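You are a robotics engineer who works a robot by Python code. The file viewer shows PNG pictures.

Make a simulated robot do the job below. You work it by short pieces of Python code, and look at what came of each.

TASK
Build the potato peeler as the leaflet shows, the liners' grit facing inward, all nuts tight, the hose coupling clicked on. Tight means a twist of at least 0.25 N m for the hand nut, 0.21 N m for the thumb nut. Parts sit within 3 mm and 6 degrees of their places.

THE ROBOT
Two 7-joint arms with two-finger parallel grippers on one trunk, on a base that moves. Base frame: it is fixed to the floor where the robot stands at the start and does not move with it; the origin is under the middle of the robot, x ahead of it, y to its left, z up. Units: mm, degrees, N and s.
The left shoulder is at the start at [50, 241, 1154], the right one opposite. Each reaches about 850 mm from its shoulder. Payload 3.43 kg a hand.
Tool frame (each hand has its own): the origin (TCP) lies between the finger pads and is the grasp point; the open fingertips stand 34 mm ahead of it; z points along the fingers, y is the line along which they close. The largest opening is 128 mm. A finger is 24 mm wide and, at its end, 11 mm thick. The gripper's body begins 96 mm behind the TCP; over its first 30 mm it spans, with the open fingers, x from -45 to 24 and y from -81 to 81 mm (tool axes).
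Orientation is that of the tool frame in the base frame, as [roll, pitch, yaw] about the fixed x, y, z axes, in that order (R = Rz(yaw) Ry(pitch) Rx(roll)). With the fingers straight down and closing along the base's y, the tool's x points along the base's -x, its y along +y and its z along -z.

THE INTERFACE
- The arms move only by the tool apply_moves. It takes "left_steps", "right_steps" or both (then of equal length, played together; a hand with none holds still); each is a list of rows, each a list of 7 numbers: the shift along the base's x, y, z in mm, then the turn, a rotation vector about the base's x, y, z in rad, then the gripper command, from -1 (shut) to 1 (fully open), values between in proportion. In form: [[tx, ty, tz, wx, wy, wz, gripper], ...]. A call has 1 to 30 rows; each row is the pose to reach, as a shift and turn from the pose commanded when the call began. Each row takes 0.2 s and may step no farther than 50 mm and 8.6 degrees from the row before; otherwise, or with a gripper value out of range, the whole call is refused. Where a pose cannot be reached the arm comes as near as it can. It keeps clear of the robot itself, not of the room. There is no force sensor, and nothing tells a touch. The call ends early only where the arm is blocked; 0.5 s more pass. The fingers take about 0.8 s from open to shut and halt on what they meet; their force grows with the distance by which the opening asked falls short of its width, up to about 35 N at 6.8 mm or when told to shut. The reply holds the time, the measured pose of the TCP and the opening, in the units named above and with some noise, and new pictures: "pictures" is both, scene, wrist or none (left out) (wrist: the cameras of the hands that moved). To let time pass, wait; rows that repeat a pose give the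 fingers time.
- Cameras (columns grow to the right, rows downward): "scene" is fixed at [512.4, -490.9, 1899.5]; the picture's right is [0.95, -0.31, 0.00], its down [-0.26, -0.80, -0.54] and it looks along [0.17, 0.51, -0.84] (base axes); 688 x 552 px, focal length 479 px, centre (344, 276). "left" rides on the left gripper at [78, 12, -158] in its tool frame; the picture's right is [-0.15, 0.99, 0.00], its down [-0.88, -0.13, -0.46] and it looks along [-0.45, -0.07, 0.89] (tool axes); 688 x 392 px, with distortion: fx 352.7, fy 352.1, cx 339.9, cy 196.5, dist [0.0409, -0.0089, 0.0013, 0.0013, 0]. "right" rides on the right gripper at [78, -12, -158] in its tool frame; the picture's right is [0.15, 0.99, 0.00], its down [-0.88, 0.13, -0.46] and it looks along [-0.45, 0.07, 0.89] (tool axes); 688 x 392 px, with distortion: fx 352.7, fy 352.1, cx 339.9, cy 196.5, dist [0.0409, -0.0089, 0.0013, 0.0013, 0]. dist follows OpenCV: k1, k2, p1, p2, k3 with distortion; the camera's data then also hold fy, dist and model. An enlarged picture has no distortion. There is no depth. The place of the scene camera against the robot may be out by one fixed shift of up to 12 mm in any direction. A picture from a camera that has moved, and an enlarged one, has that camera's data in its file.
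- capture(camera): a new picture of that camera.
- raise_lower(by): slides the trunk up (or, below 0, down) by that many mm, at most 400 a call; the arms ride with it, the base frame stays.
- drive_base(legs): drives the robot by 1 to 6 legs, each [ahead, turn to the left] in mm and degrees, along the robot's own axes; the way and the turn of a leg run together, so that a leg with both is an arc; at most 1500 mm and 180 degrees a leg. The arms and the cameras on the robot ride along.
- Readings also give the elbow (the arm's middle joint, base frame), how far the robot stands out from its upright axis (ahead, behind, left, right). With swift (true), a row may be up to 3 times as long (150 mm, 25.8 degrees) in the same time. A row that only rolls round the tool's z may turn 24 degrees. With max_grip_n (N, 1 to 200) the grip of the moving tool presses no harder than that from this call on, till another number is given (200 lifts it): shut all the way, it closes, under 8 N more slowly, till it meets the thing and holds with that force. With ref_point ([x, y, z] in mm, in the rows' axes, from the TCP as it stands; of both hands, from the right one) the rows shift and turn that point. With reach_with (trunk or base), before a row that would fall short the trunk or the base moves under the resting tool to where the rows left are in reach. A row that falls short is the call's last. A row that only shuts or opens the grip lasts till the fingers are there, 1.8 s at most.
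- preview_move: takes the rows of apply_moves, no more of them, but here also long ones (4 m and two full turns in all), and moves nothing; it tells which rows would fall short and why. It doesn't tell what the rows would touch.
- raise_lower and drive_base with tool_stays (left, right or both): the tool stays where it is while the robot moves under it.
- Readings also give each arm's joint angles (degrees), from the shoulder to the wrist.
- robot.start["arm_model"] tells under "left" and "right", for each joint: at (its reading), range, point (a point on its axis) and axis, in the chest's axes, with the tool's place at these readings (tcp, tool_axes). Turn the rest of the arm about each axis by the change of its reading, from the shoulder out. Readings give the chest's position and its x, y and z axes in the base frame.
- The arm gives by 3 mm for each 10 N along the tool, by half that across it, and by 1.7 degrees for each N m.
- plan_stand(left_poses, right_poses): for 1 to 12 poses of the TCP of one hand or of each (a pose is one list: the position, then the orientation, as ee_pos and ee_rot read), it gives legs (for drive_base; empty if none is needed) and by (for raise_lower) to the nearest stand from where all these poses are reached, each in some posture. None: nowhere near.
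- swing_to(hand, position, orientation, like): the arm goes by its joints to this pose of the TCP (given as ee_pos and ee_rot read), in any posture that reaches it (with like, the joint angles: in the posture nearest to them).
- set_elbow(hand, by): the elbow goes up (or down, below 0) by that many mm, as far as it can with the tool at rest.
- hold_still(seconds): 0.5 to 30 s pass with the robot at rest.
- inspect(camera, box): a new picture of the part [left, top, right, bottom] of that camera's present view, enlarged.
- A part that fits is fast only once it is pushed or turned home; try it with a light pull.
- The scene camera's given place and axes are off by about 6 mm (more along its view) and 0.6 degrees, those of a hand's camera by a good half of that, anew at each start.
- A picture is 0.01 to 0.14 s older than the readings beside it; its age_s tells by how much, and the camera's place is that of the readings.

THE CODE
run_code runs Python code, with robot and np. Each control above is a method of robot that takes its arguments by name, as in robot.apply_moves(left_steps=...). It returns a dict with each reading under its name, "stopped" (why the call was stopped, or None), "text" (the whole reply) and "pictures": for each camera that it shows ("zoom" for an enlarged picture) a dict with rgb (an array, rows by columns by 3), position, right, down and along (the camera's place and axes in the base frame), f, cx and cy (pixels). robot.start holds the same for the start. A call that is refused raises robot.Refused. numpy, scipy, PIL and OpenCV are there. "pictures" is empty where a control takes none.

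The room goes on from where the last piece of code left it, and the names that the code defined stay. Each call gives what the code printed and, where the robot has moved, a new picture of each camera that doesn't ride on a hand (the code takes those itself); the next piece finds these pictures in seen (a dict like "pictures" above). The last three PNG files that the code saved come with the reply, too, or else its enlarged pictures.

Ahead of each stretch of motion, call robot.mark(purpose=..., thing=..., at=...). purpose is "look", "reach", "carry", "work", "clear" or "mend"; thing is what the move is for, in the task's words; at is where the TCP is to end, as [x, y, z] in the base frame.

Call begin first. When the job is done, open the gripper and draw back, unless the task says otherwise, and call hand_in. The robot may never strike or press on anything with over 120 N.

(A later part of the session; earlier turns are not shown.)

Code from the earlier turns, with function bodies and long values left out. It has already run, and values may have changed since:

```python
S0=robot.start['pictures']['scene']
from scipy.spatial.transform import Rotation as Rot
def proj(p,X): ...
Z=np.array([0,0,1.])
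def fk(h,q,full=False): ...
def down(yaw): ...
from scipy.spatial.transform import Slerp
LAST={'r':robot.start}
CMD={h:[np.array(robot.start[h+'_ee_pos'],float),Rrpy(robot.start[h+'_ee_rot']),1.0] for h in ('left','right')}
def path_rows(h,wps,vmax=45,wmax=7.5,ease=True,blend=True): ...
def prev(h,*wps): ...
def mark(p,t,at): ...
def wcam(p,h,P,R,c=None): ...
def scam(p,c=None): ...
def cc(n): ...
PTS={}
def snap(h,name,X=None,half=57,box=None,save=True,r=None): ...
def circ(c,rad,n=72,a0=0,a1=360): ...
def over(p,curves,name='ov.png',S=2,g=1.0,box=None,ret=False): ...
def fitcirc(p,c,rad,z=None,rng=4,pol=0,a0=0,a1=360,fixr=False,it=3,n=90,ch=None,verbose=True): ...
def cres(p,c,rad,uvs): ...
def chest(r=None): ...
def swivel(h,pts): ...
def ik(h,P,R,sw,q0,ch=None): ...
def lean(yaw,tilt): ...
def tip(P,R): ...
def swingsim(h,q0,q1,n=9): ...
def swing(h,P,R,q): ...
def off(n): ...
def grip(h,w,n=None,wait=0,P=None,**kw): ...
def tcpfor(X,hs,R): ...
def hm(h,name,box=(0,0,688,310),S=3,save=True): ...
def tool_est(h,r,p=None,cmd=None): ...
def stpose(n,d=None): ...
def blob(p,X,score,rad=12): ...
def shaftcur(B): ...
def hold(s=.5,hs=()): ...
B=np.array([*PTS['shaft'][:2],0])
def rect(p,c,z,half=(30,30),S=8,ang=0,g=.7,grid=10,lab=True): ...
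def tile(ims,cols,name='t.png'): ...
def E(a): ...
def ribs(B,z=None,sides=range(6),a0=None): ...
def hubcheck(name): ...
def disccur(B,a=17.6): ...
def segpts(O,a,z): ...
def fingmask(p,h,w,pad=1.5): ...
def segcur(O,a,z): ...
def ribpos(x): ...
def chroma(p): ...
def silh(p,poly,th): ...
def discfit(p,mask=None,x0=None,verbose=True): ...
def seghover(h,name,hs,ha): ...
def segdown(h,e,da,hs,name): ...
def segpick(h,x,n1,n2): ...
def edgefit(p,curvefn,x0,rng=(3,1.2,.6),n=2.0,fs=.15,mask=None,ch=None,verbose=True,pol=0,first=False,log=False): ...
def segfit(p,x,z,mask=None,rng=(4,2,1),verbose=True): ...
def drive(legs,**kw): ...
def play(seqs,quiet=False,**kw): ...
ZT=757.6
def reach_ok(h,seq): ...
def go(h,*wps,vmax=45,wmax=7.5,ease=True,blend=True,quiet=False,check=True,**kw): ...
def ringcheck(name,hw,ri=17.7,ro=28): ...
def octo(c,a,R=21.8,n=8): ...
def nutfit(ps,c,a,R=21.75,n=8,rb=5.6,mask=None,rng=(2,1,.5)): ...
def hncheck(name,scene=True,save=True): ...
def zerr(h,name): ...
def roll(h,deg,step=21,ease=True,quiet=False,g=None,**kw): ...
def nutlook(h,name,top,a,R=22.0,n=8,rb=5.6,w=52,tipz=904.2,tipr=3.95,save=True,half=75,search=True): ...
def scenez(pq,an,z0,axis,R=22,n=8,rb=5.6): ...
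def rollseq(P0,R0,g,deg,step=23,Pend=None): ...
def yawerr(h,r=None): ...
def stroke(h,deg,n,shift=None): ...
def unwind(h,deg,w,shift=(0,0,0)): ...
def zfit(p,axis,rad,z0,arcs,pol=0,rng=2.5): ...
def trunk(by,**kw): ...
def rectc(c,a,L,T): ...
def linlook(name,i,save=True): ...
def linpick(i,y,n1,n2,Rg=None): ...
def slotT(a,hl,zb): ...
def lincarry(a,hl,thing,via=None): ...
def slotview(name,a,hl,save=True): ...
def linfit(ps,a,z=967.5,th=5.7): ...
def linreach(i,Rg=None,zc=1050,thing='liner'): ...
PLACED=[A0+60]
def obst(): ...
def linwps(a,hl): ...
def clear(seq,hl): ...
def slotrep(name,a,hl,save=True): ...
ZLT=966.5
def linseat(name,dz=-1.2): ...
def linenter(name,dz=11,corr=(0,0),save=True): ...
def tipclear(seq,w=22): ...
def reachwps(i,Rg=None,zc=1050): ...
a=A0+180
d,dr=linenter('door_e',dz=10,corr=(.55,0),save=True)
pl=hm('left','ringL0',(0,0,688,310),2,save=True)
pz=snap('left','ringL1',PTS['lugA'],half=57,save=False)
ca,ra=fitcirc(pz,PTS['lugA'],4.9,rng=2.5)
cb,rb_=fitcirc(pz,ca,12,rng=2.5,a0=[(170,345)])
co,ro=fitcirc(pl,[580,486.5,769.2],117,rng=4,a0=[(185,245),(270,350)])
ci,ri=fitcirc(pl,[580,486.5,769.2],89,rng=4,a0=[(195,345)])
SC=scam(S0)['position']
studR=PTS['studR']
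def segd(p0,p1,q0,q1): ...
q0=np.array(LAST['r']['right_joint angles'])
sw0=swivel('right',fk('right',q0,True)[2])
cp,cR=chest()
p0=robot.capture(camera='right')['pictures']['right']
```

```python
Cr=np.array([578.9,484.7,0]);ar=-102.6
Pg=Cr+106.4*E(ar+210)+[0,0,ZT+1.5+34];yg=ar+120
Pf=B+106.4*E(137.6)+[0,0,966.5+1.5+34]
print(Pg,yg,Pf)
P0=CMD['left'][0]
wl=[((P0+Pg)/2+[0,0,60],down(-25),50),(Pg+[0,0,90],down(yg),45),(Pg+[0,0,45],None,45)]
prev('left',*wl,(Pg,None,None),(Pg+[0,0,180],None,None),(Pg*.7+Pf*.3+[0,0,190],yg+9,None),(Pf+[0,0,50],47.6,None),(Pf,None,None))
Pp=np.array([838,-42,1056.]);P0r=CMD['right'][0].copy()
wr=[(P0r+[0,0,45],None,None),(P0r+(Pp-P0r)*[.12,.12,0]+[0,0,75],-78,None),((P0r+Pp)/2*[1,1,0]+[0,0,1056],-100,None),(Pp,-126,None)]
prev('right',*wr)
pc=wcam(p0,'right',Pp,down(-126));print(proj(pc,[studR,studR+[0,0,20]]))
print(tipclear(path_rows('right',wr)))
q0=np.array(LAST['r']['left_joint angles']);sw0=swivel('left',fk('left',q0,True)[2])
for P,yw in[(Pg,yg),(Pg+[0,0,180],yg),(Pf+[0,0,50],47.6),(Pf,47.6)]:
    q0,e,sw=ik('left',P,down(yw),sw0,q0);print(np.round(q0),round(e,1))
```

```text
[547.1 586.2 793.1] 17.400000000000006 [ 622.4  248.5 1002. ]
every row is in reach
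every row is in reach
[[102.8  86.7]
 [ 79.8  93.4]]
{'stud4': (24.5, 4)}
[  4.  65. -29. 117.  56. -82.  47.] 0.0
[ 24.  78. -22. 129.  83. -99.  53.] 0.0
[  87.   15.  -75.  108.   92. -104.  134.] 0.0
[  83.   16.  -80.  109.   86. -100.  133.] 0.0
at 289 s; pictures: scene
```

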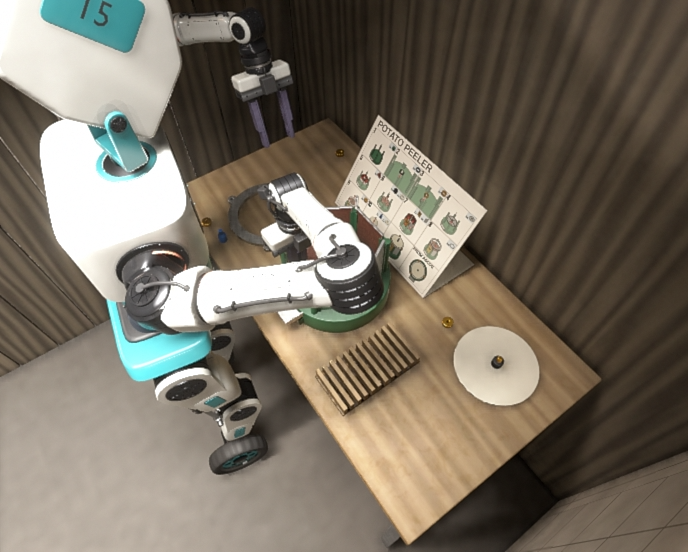

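```python
mark('clear','door',Pp)
grip('right',22,quiet=True)
ps=hm('right','door_g',(200,60,480,310),4,save=False);y=linfit(ps,a,ZLT,6.5);PLACED.append(a)
sr=path_rows('right',wr);sl=path_rows('left',wl);print(len(sr),len(sl))
play({'right':sr},quiet=False)
mark('reach','top ring',Pg)
go('left',*wl)
pl=hm('left','ringa',(0,0,688,310),2,save=True)
```

```text
fit [598.93, 141.85, 197.07] mad 0.17 n 128 / 146
rad 107.81574620069611 tan 2.42088096758308 ang -0.5330668347448011
10 16
right pos [ 837.9  -40.3 1054.8] err [-0.1  1.7 -1.2] yaw -125.9 rerr [-0.   0.   0.1] w 21.7 q [ 114.3   44.2 -115.5   80.3  -71.7   85.5  -15.3] chestz 1220.8 t 292.3
left pos [545.6 586.2 836.8] err [-1.5 -0.  -1.3] yaw 17.4 rerr [-0.22  0.35  0.  ] w 44.9 q [ 61.4  79.2 -90.5 121.6  69.8 -69.   56.3] chestz 1223.6 t 295.8
at 296 s; pictures: scene, ringa.png
```

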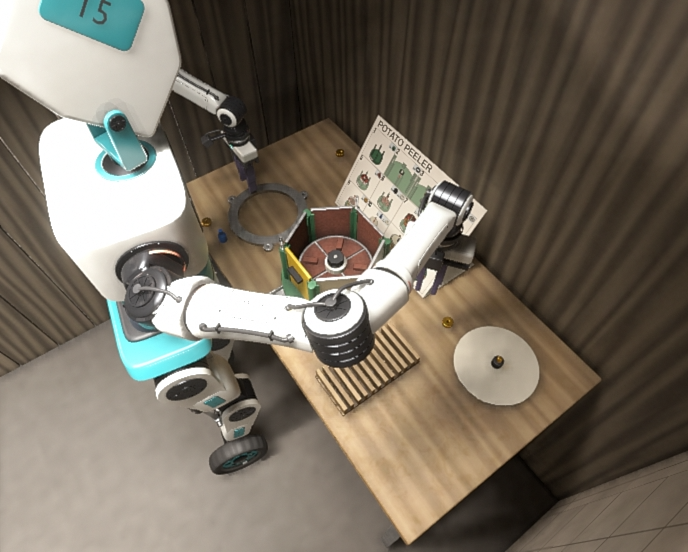

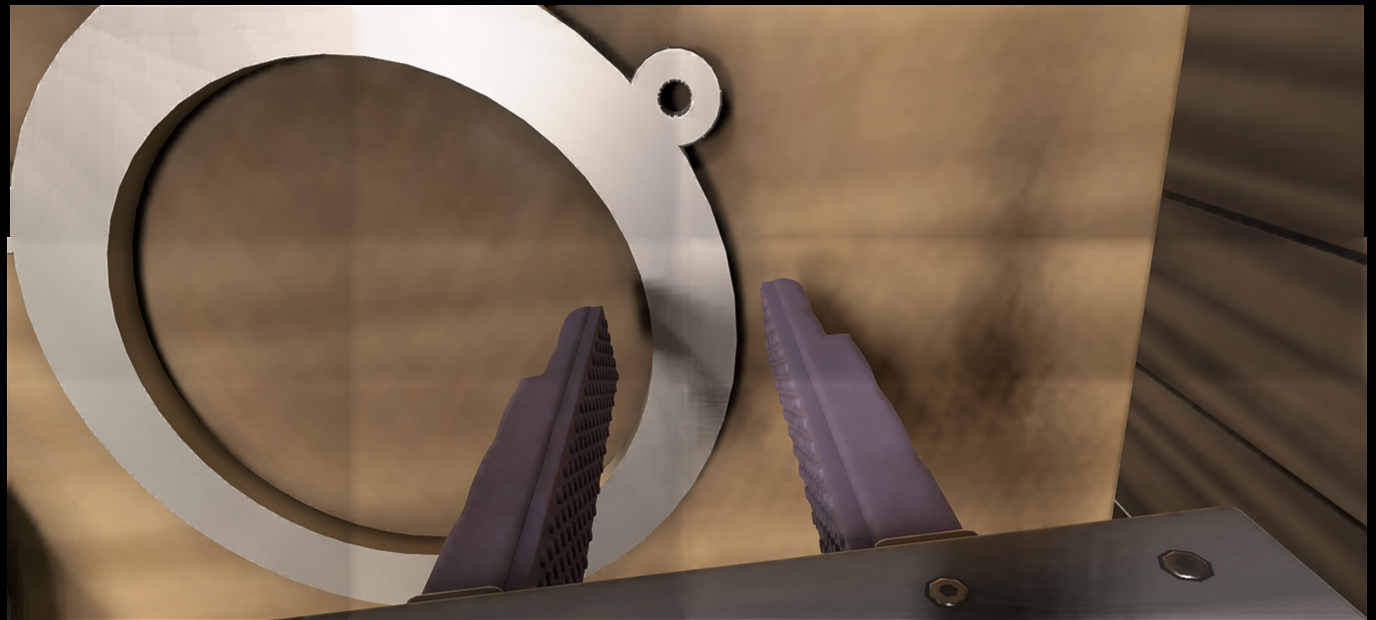

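```python
RI,RO,RH,RLUG,RS=92.,121.,5.1,13.5,127.8
def ringpts(x,pts):
    R=Rot.from_rotvec(np.radians([x[4],x[5],0])).as_matrix()@Rot.from_rotvec([0,0,np.radians(x[3])]).as_matrix()
    return np.array(x[:3])+np.array(pts)@R.T
def ringcurves(x,ri=None,ro=None,lugs=(0,)):
    cs=[circ([0,0,0],ri or RI,120)]+[circ([0,0,0],ro or RO,36,k*120+8,k*120+112) for k in range(3)]
    for k in lugs:
        c=RS*E(120*k);cs+=[circ(c,RH,24),circ(c,RLUG,24,120*k-105,120*k+105)]
    return [ringpts(x,c) for c in cs]
pl=hm('left','ringa2',(0,0,460,310),3,save=False)
m=fingmask(pl,'left',45,2)
c1,r1=fitcirc(pl,[578.9,484.7,769.2],92,rng=3,a0=[(150,360),(0,20)])
c2,r2=fitcirc(pl,[578.9,484.7,769.2],121,rng=3,a0=[(75,128),(146,160),(275,360)])
c3,r3=fitcirc(pl,Cr+RS*E(137.4)+[0,0,769.2],5.1,rng=2.5)
xr=edgefit(pl,lambda x:ringcurves([x[0],x[1],769.2,x[2],0,0],x[3],x[4]),[c1[0],c1[1],137.4,92,121],rng=(2,1),n=3,mask=m)
x6=edgefit(pl,lambda x:ringcurves(x,xr[3],xr[4]),[xr[0],xr[1],769.2,xr[2],0,0],rng=(2,1),n=3,mask=m)
over(pl,ringcurves(x6,xr[3],xr[4]),S=1,name='ringa2.png');print(off('ringa2'),stpose('ringa2')[0])
```

```text
circle [579.41, 487.93, 769.2] r 91.39 mad 0.05 n 57
circle [579.38, 488.01, 769.2] r 120.38 mad 0.06 n 38
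circle [485.47, 574.07, 769.2] r 5.15 mad 0.05 n 90
fit [579.42, 488.0, 137.5, 91.48, 120.4] mad 0.07 n 287 / 384
fit [579.47, 488.02, 769.23, 137.53, -0.02, 0.08] mad 0.06 n 287 / 384
(array([-1.9,  0.7, -1.9]), array([-0.2,  0.3, -0. ])) [545.2 586.9 836.2]
at 296 s; pictures: ringa2.png
```

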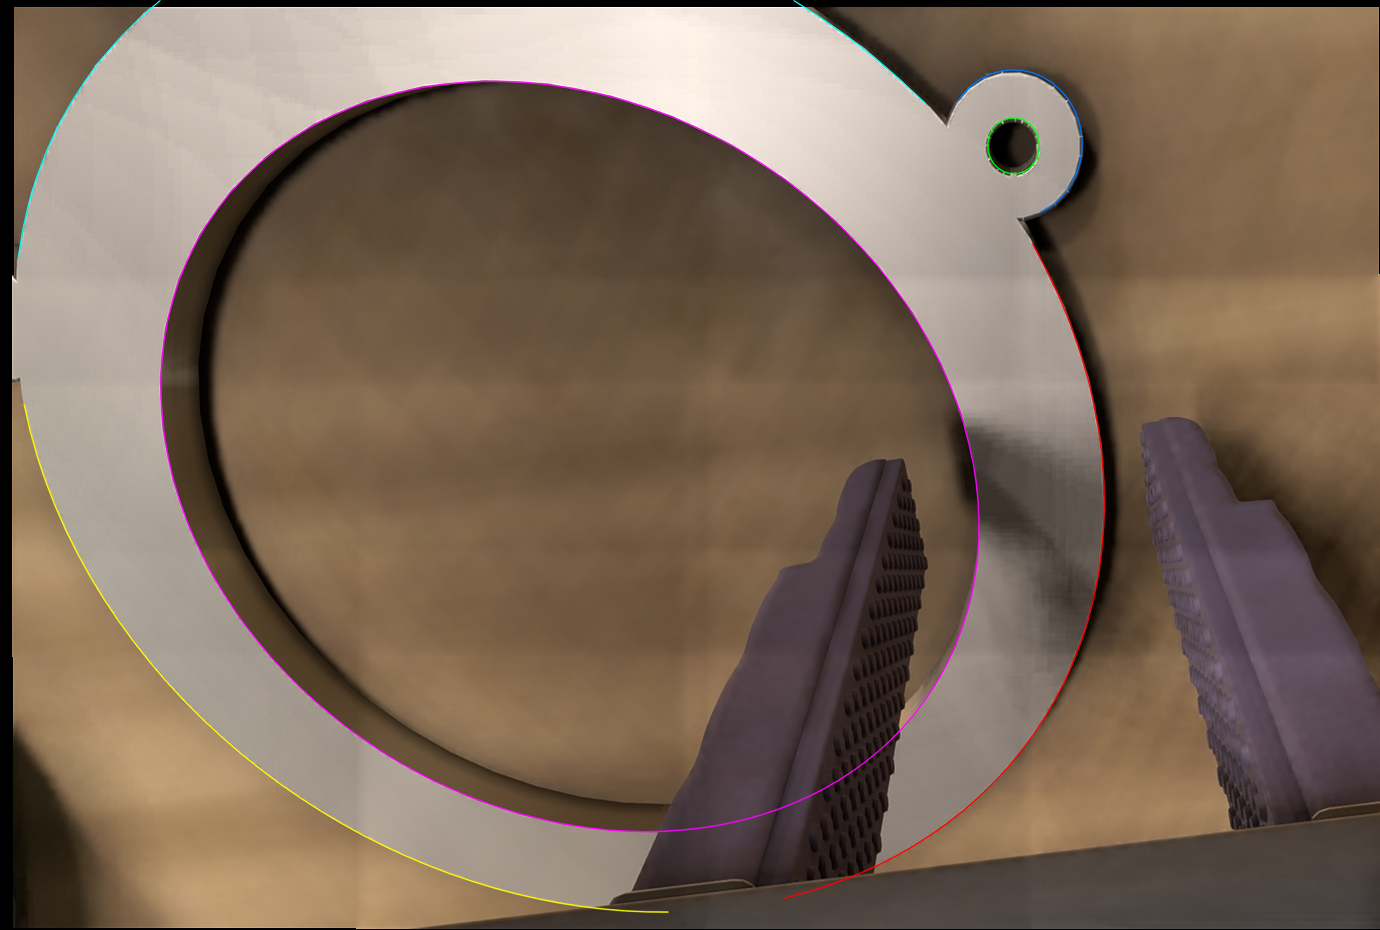

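```python
RI,RO,RS,RH,RLUG=92.,121.,128.,5.15,13.5
x6=edgefit(pl,lambda x:ringcurves(x),x6,rng=(1.5,.8),n=3,mask=m)
zb=edgefit(pl,lambda x:[circ([x6[0],x6[1],x[0]],92,40,235,330)],[x6[2]-10],rng=(1.5,.8),n=3,mask=m)
d,dr=off('ringa2')
Pg=np.array([x6[0],x6[1],0])+106.3*E(x6[3]-30)-d*[.8,.8,0]+[0,0,794.3]
print(Pg,x6[2]-zb)
go('left',(Pg+[0,0,20],x6[3]-120,None),(Pg,None,None),vmax=20)
def ringfit(name,x0,save=True,w=None,box=(0,0,460,310)):
    pl=hm('left',name,box,3,save=False);m=fingmask(pl,'left',LAST['r']['left_width'],2)
    x=edgefit(pl,lambda x:ringcurves(x),x0,rng=(3,1.5,.8),n=3,mask=m)
    P,R=stpose(name);Rr=Rot.from_rotvec(np.radians([x[4],x[5],0])).as_matrix()@Rot.from_rotvec([0,0,np.radians(x[3])]).as_matrix()
    hr=R.T@(x[:3]-P);hR=R.T@Rr
    print('ring in tool',np.round(hr,2).tolist(),'normal in tool',np.round(np.degrees(hR[:2,2]),2).tolist(),'lug dir %.2f'%np.degrees(np.arctan2(hR[1,0],hR[0,0])),'TCP',P,off(name))
    if save: over(pl,ringcurves(x),S=1,name=name+'.png')
    return x,hr,hR,pl
x6,hr,hR,pl=ringfit('ringb',x6)
```

```text
fit [580.05, 487.62, 768.08, 137.53, -0.03, 0.09] mad 0.07 n 288 / 384
fit [758.42] mad 0.26 n 35 / 40
[549.5 588.4 794.3] [9.7]
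left pos [550.9 589.  793.1] err [ 1.4  0.6 -1.2] yaw 17.3 rerr [-0.16  0.16 -0.23] w 44.9 q [ 60.8  75.2 -96.4 115.9  66.5 -63.   56.7] chestz 1222.9 t 296.9
fit [580.81, 487.11, 767.96, 137.44, -0.09, -0.0] mad 0.06 n 189 / 384
ring in tool [1.15, -106.29, 25.89] normal in tool [0.21, -0.01] lug dir 59.78 TCP [550.5 589.1 793.7] (array([ 1. ,  0.6, -0.6]), array([-0.2,  0.2, -0.3]))
at 297 s; pictures: scene, ringb.png
```

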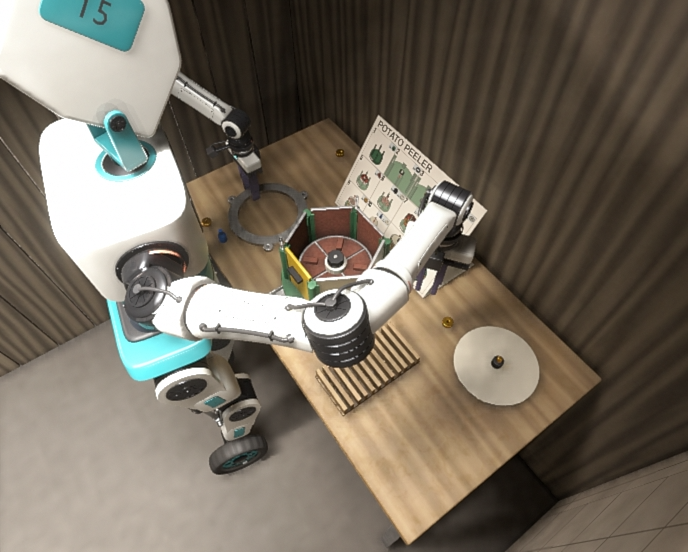

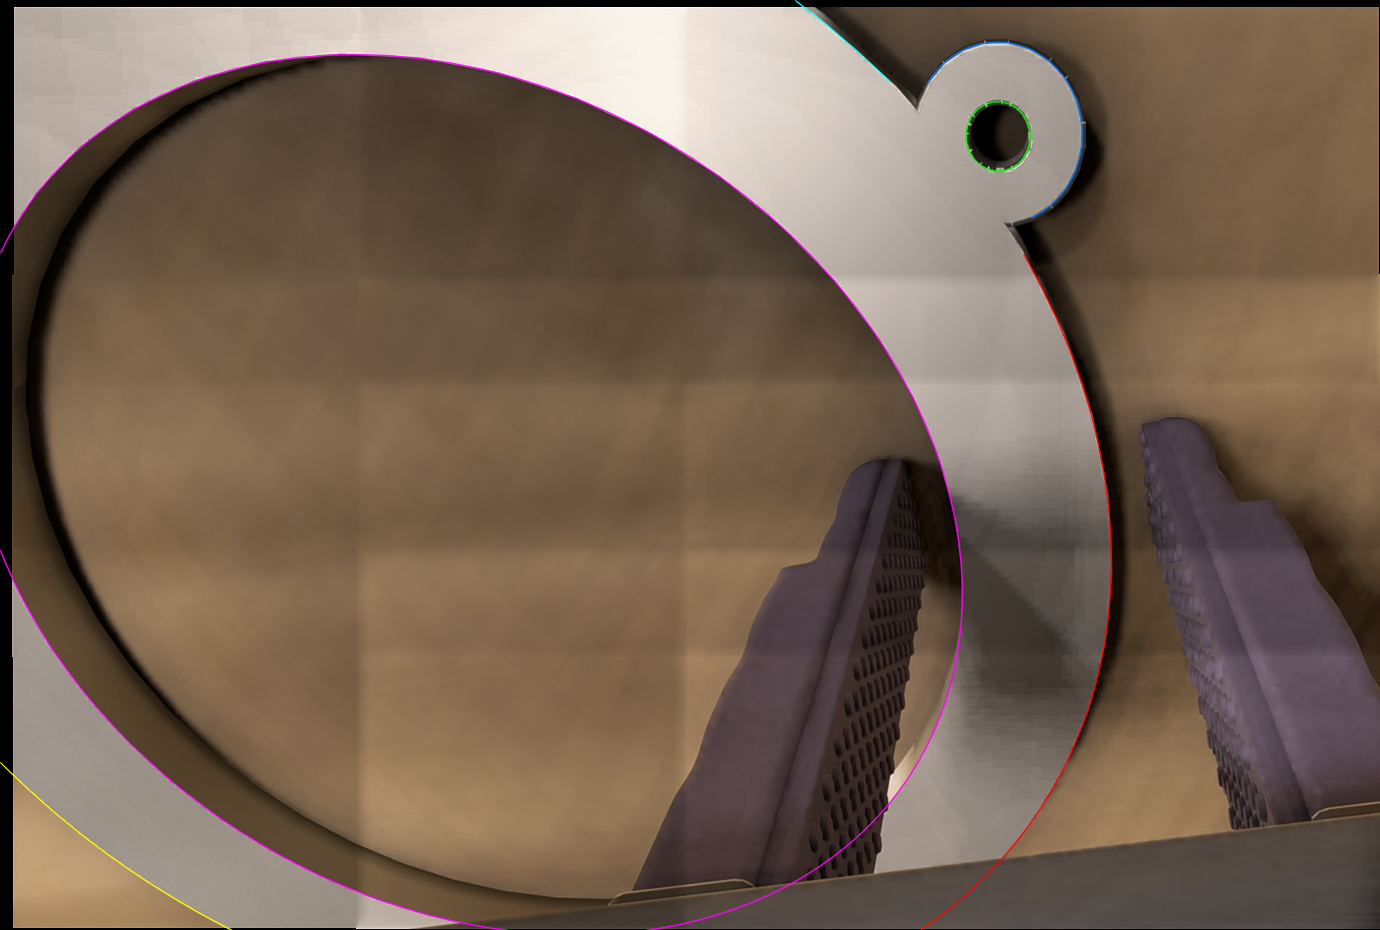

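```python
grip('left',0,n=200,P=CMD['left'][0]-[.5,.2,1.0])
x6,hr,hR,pl=ringfit('ringc',x6,save=False)
mark('carry','top ring',Pf)
go('left',(CMD['left'][0]+[0,0,20],None,None),vmax=10)
x6,hr,hR,pl=ringfit('ringd',x6+[0,0,19,0,0,0])
```

```text
left pos [547.3 588.6 793.8] err [-1.7  0.4  0.5] yaw 17.4 rerr [-0.01 -0.32 -0.13] w 27.0 q [ 60.5  75.5 -96.5 116.6  65.6 -62.8  57.6] chestz 1222.9 t 297.8
fit [579.9, 487.71, 767.96, 137.49, -0.07, 0.01] mad 0.06 n 158 / 384
ring in tool [-0.39, -105.77, 25.77] normal in tool [-0.21, 0.04] lug dir 59.90 TCP [547.9 588.5 793.7] (array([-1.2,  0.3,  0.4]), array([ 0. , -0.2, -0.1]))
left pos [549.7 589.5 811. ] err [ 0.7  1.3 -2.3] yaw 17.4 rerr [ 0.41 -0.29 -0.13] w 27.0 q [ 61.9  77.  -94.9 118.7  67.  -65.5  57.4] chestz 1222.9 t 299.9
fit [581.79, 488.72, 786.11, 137.41, -0.32, -0.84] mad 0.13 n 147 / 384
ring in tool [-0.12, -106.01, 25.19] normal in tool [0.43, 0.83] lug dir 60.07 TCP [549.7 589.6 811.8] (array([ 0.7,  1.4, -1.5]), array([ 0.3, -0.2, -0. ]))
at 300 s; pictures: scene, ringd.png
```

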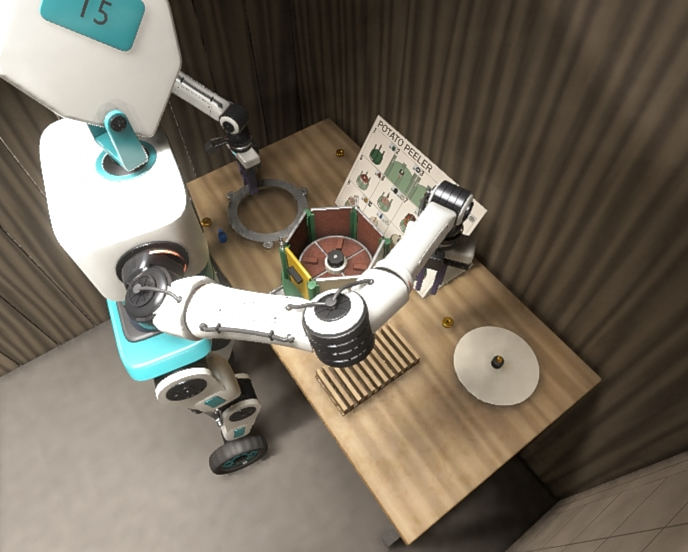

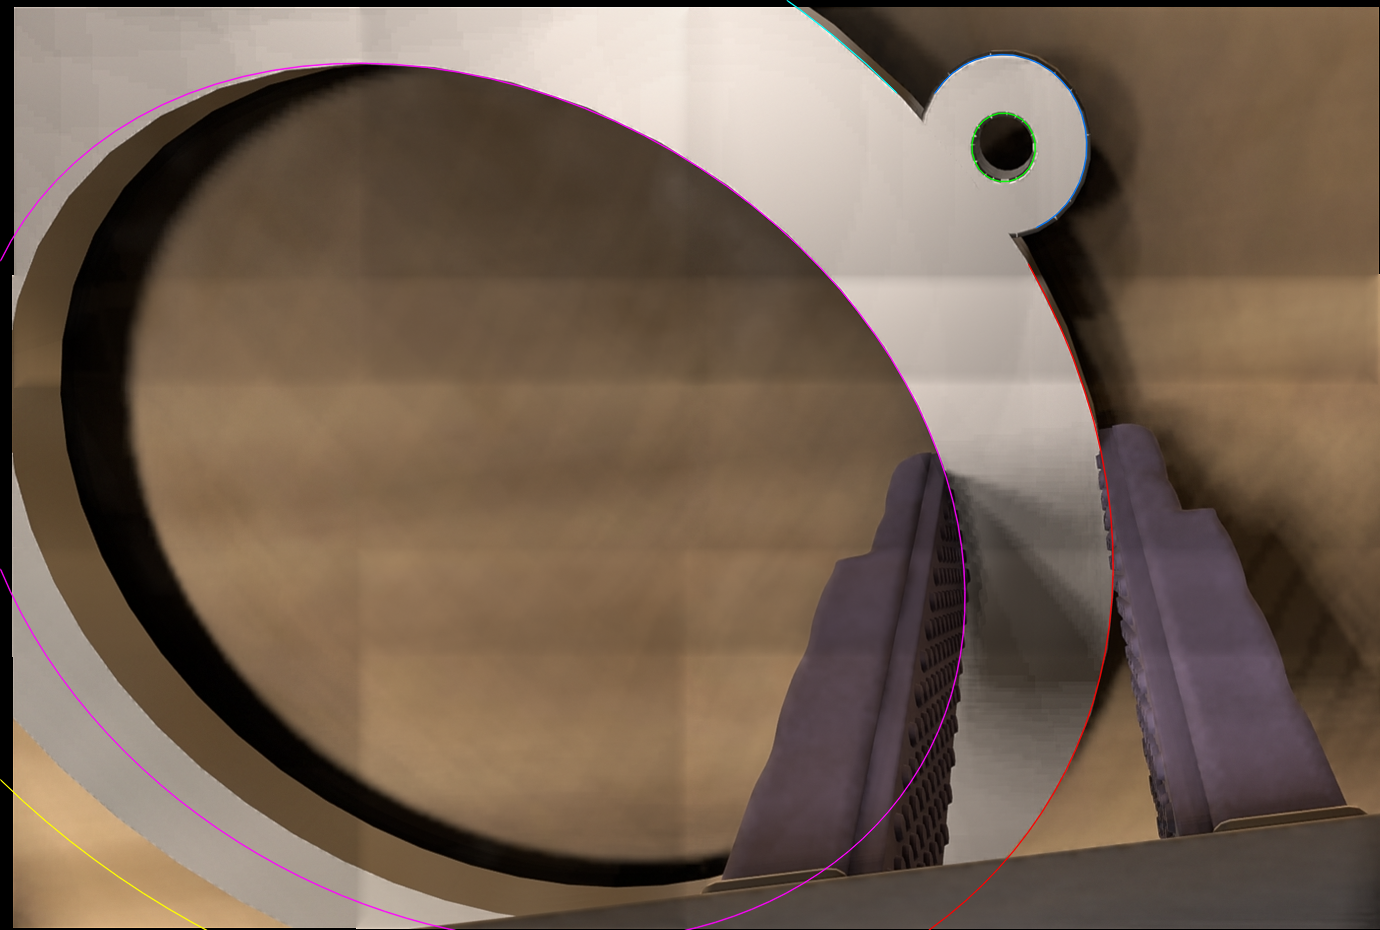

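```python
def ringx(P,R,hr,hR):
    Rr=R@hR;n=Rr[:,2];rv=np.cross(Z,n);rv=rv/np.linalg.norm(rv)*np.degrees(np.arccos(n[2]))
    Ry=Rot.from_rotvec(np.radians(rv)).as_matrix().T@Rr
    return np.array([*(P+R@hr),np.degrees(np.arctan2(Ry[1,0],Ry[0,0])),rv[0],rv[1]])
def sagged(hr,hR,s,t=0):
    Rs=Rot.from_rotvec(np.radians([-s,t,0])).as_matrix();pv=np.array([0,0,30.])
    return pv+Rs@(hr-pv),Rs@hR
hr0=np.array([-.39,-105.77,25.77]);hR0=np.array([E(59.9),-E(149.9),[0,0,-1]]).T
P,R=stpose('ringd');m=fingmask(pl,'left',27,2)
for s in (3,4.5):
    x=ringx(P,R,*sagged(hr0,hR0,s))
    x=edgefit(pl,lambda x:ringcurves(x),x,rng=(3,1.5,.8),n=3,mask=m)
low=ringpts(x,circ([0,0,-10],121));print('lowest',low[np.argmin(low[:,2])],'lugs',ringpts(x,[RS*E(120*k)-[0,0,10] for k in range(3)]))
over(pl,ringcurves(x),S=1,name='ringd.png')
snap('scene','ringds',np.array([580,488,775.]),half=57)
```

```text
fit [581.83, 488.99, 780.71, 137.57, 2.52, 1.42] mad 0.11 n 175 / 384
fit [581.77, 489.21, 778.49, 137.65, 3.62, 2.36] mad 0.15 n 178 / 384
lowest [646.4 388.2 759.4] lugs [[487.  575.8 777.9]
 [553.8 365.  761.8]
 [703.3 528.7 765.9]]
at 300 s; pictures: ringd.png, ringds.png
```

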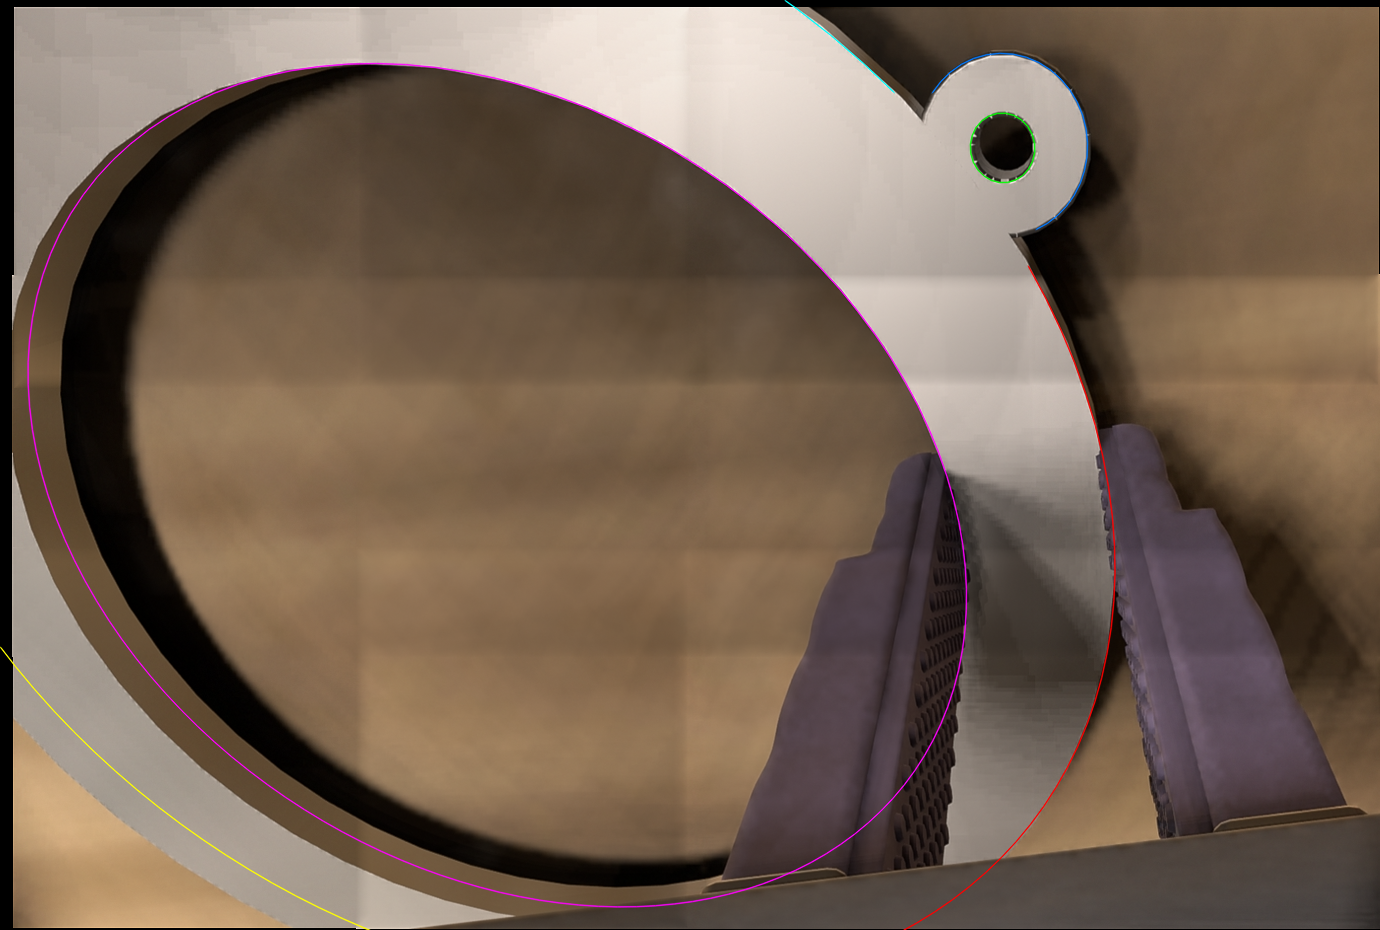

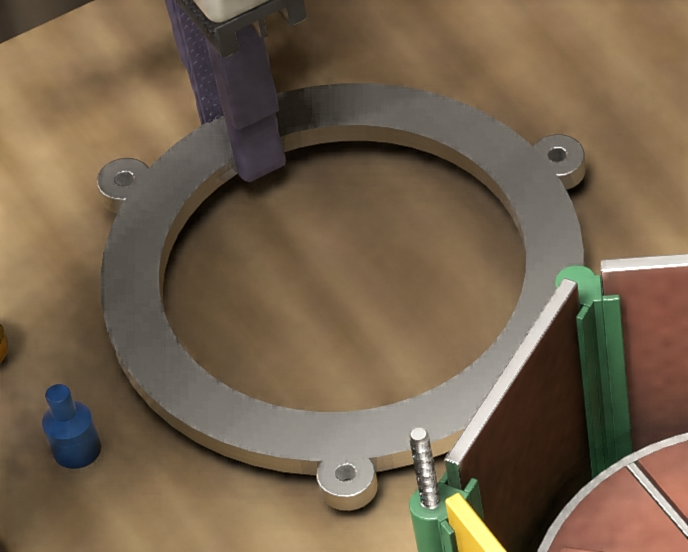

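```python
from scipy.ndimage import gaussian_gradient_magnitude as ggm,map_coordinates
def ringsearch(pl,P,R,hr,hR,m,ss,ts):
    G=ggm(np.log(pl['rgb'].astype(float).mean(2)+12),2.5)*(~m);best=None
    for s in ss:
        for t in ts:
            x=ringx(P,R,*sagged(hr,hR,s,t));q=proj(pl,np.vstack(ringcurves(x)[:4]))
            ok=(q[:,0]>20)&(q[:,1]>15)&(q[:,0]<G.shape[1]-2)&(q[:,1]<G.shape[0]-2)
            sc=np.sqrt(map_coordinates(G,[q[ok,1],q[ok,0]],order=1)).mean()
            if best is None or sc>best[0]: best=(sc,s,t,x)
    print('best',best[:3]);return best[3]
x=ringsearch(pl,P,R,hr0,hR0,m,np.arange(0,5,.2),np.arange(-2,2.1,.3))
x=edgefit(pl,lambda x:ringcurves(x),x,rng=(2,1,.6),n=3,mask=m)
low=ringpts(x,circ([0,0,-10],121));print('lowest',low[np.argmin(low[:,2])],'lugs',ringpts(x,[RS*E(120*k)-[0,0,10] for k in range(3)]))
over(pl,ringcurves(x),S=1,name='ringd.png')
pq=cc('ringds');over(pq,ringcurves(x,lugs=(0,1,2)),S=2,name='ringds.png')
```

```text
best (np.float64(0.2076560007971783), np.float64(2.2), np.float64(0.10000000000000053))
fit [581.93, 488.9, 781.4, 137.54, 2.16, 0.61] mad 0.06 n 177 / 384
lowest [618.3 374.  766.7] lugs [[487.4 575.6 775.7]
 [554.2 364.4 767. ]
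 [703.9 527.8 771.6]]
at 300 s; pictures: ringd.png, ringds.png
```

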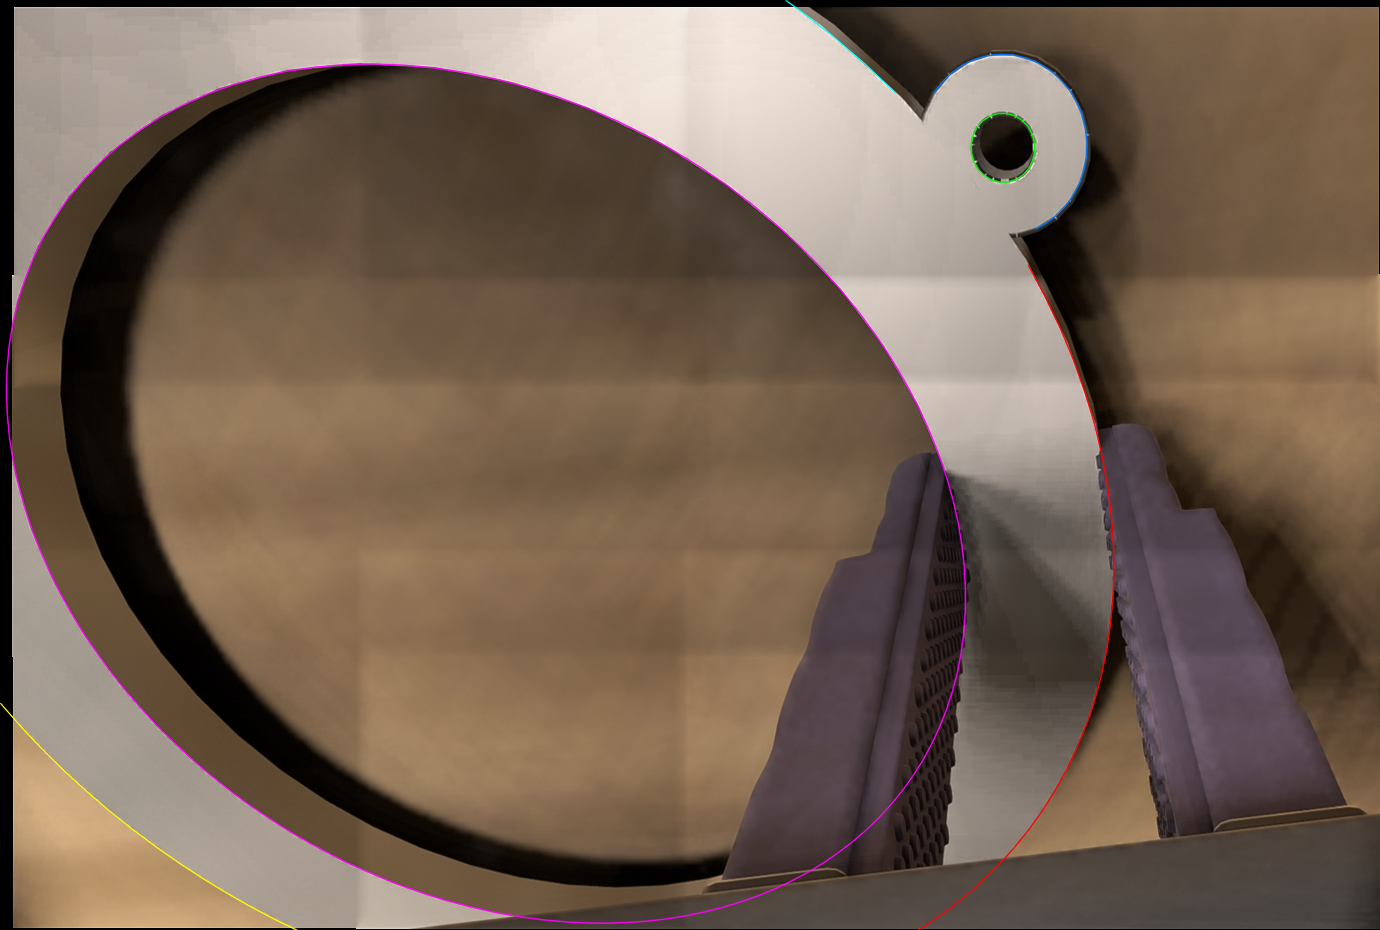

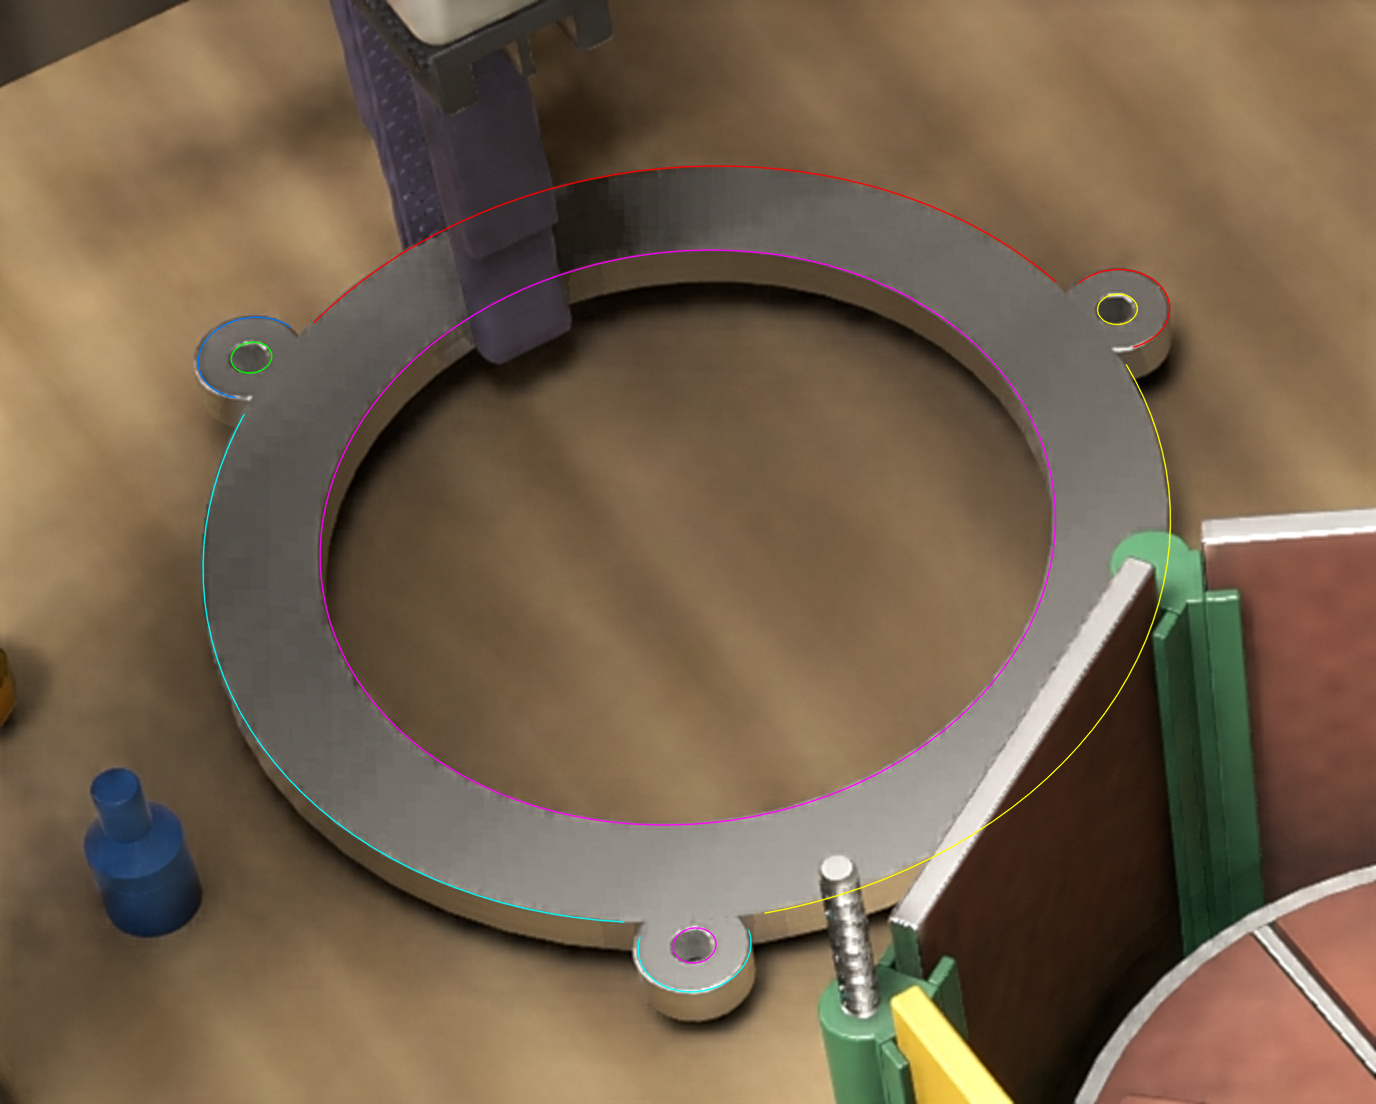

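```python
def ringmeas(name,hr,hR,save=False,search=True,box=(0,0,460,310)):
    pl=hm('left',name,box,3,save=False);m=fingmask(pl,'left',LAST['r']['left_width'],2);P,R=stpose(name)
    x=ringsearch(pl,P,R,hr,hR,m,np.arange(-1.6,2.5,.2),np.arange(-1.2,1.3,.3)) if search else ringx(P,R,hr,hR)
    x=edgefit(pl,lambda x:ringcurves(x),x,rng=(2,1,.6),n=3,mask=m)
    Rr=Rot.from_rotvec(np.radians([x[4],x[5],0])).as_matrix()@Rot.from_rotvec([0,0,np.radians(x[3])]).as_matrix()
    hr=R.T@(x[:3]-P);hR=R.T@Rr
    print('ring in tool',np.round(hr,2).tolist(),'normal in tool',np.round(np.degrees(hR[:2,2]),2).tolist(),'lug dir %.2f'%np.degrees(np.arctan2(hR[1,0],hR[0,0])),'TCP',P,off(name))
    if save: over(pl,ringcurves(x),S=1,name=name+'.png')
    return x,hr,hR,pl
hr1,hR1=sagged(hr0,hR0,2.0)
x,hr,hR,pl=ringmeas('ringe',hr1,hR1)
hold(1.5)
x,hr,hR,pl=ringmeas('ringf',hr,hR)
```

```text
best (np.float64(0.20829293857873765), np.float64(0.1999999999999995), np.float64(0.30000000000000027))
fit [581.93, 488.9, 781.39, 137.54, 2.16, 0.6] mad 0.07 n 179 / 384
ring in tool [-0.29, -105.91, 29.91] normal in tool [-0.21, -1.97] lug dir 59.93 TCP [549.7 589.6 811.8] (array([ 0.7,  1.4, -1.5]), array([ 0.3, -0.2, -0. ]))
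best (np.float64(0.21293297777687392), np.float64(-4.440892098500626e-16), np.float64(2.220446049250313e-16))
fit [581.85, 488.97, 781.39, 137.53, 2.18, 0.61] mad 0.07 n 177 / 384
ring in tool [-0.28, -105.91, 29.91] normal in tool [-0.2, -1.99] lug dir 59.94 TCP [549.7 589.7 811.8] (array([ 0.6,  1.5, -1.5]), array([ 0.3, -0.2, -0.1]))
at 301 s; pictures: scene, 1008_zoom.png, 1009_zoom.png, 1010_zoom.png
```

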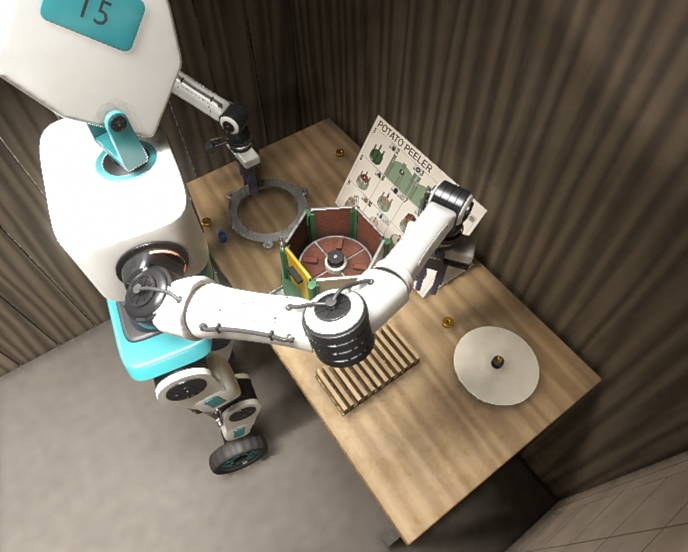

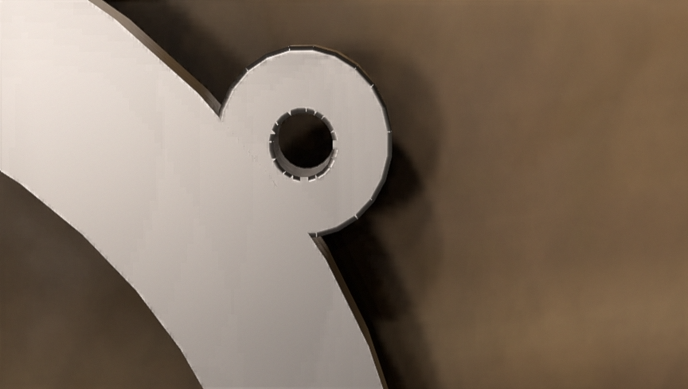

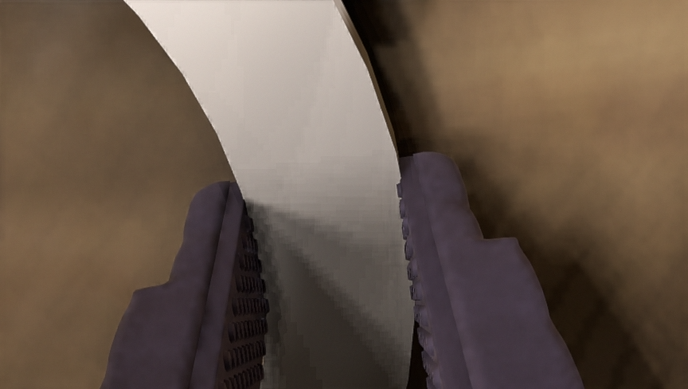

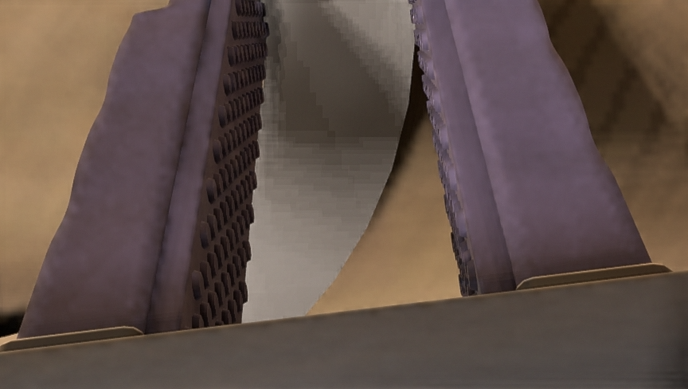

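```python
Rz=lambda a:Rot.from_rotvec([0,0,np.radians(a)]).as_matrix()
Rf=Rot.from_rotvec(-np.radians(.3)*E(47.6)).as_matrix()@Rz(167.6)@hR.T
Pfh=B+[0,0,1021]-Rf@hr
P0,R0,_=CMD['left'];d=Pfh-P0;d[2]=0
Rm=lambda f:Slerp([0,1],Rot.from_matrix(np.array([R0,Rf])))(f).as_matrix()
wl=[(P0+[0,0,60],None,None),(P0+d*.03+[0,0,170],Rm(.1),None),(np.array([*(P0+d*.14)[:2],Pfh[2]-2]),Rm(.25),None),(np.array([*(P0+d*.5)[:2],Pfh[2]+10]),Rm(.65),None),(np.array([*(P0+d*.93)[:2],Pfh[2]+6]),Rf,None),(Pfh,None,None)]
seq=path_rows('left',wl,28,5,True,True);O=obst();best={}
rp=np.vstack([circ([0,0,-10],r,60) for r in(92,106,121)]+[circ(RS*E(120*k)-[0,0,10],14,12) for k in range(3)])
for i,(P,R,g) in enumerate(seq):
    pts=P+(hr+rp@hR.T)@R.T
    for c,z,r,n in O:
        dd=np.hypot(np.maximum(np.linalg.norm(pts[:,:2]-c,axis=1)-r,0),np.maximum(pts[:,2]-z,0)).min()
        if dd<best.get(n,(99,))[0]: best[n]=(round(float(dd),1),i)
print(len(seq),{k:v for k,v in best.items() if v[0]<30},Pfh)
if min(v[0] for v in best.values())>9:
    mark('carry','top ring',Pfh-[0,0,44]);go('left',*wl,vmax=28,wmax=5)
    x,hr,hR,pl=ringmeas('ringg',hr,hR,save=True)
```

```text
21 {'stud2': (13.5, 20), 'stud0': (14.0, 20), 'stud4': (14.5, 20)} [ 621.7  248.7 1046.7]
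left pos [ 622.2  250.  1044.4] err [ 0.5  1.3 -2.3] yaw 47.6 rerr [-0.15 -0.01  0.04] w 0.2 q [ 93.5  17.3 -82.  111.   94.6 -95.6 134.4] chestz 1219.6 t 306.6
best (np.float64(0.0702876919577874), np.float64(-1.4000000000000001), np.float64(-1.2))
fit [702.4, 176.97, 1022.03, 166.86, -0.54, -1.92] mad 0.28 n 115 / 384
ring in tool [-0.32, -107.26, 27.56] normal in tool [0.77, -0.6] lug dir 60.71 TCP [ 622.2  249.8 1045.1] (array([ 0.5,  1.1, -1.6]), array([-0.1, -0. ,  0. ]))
at 307 s; pictures: scene, ringg.png
```

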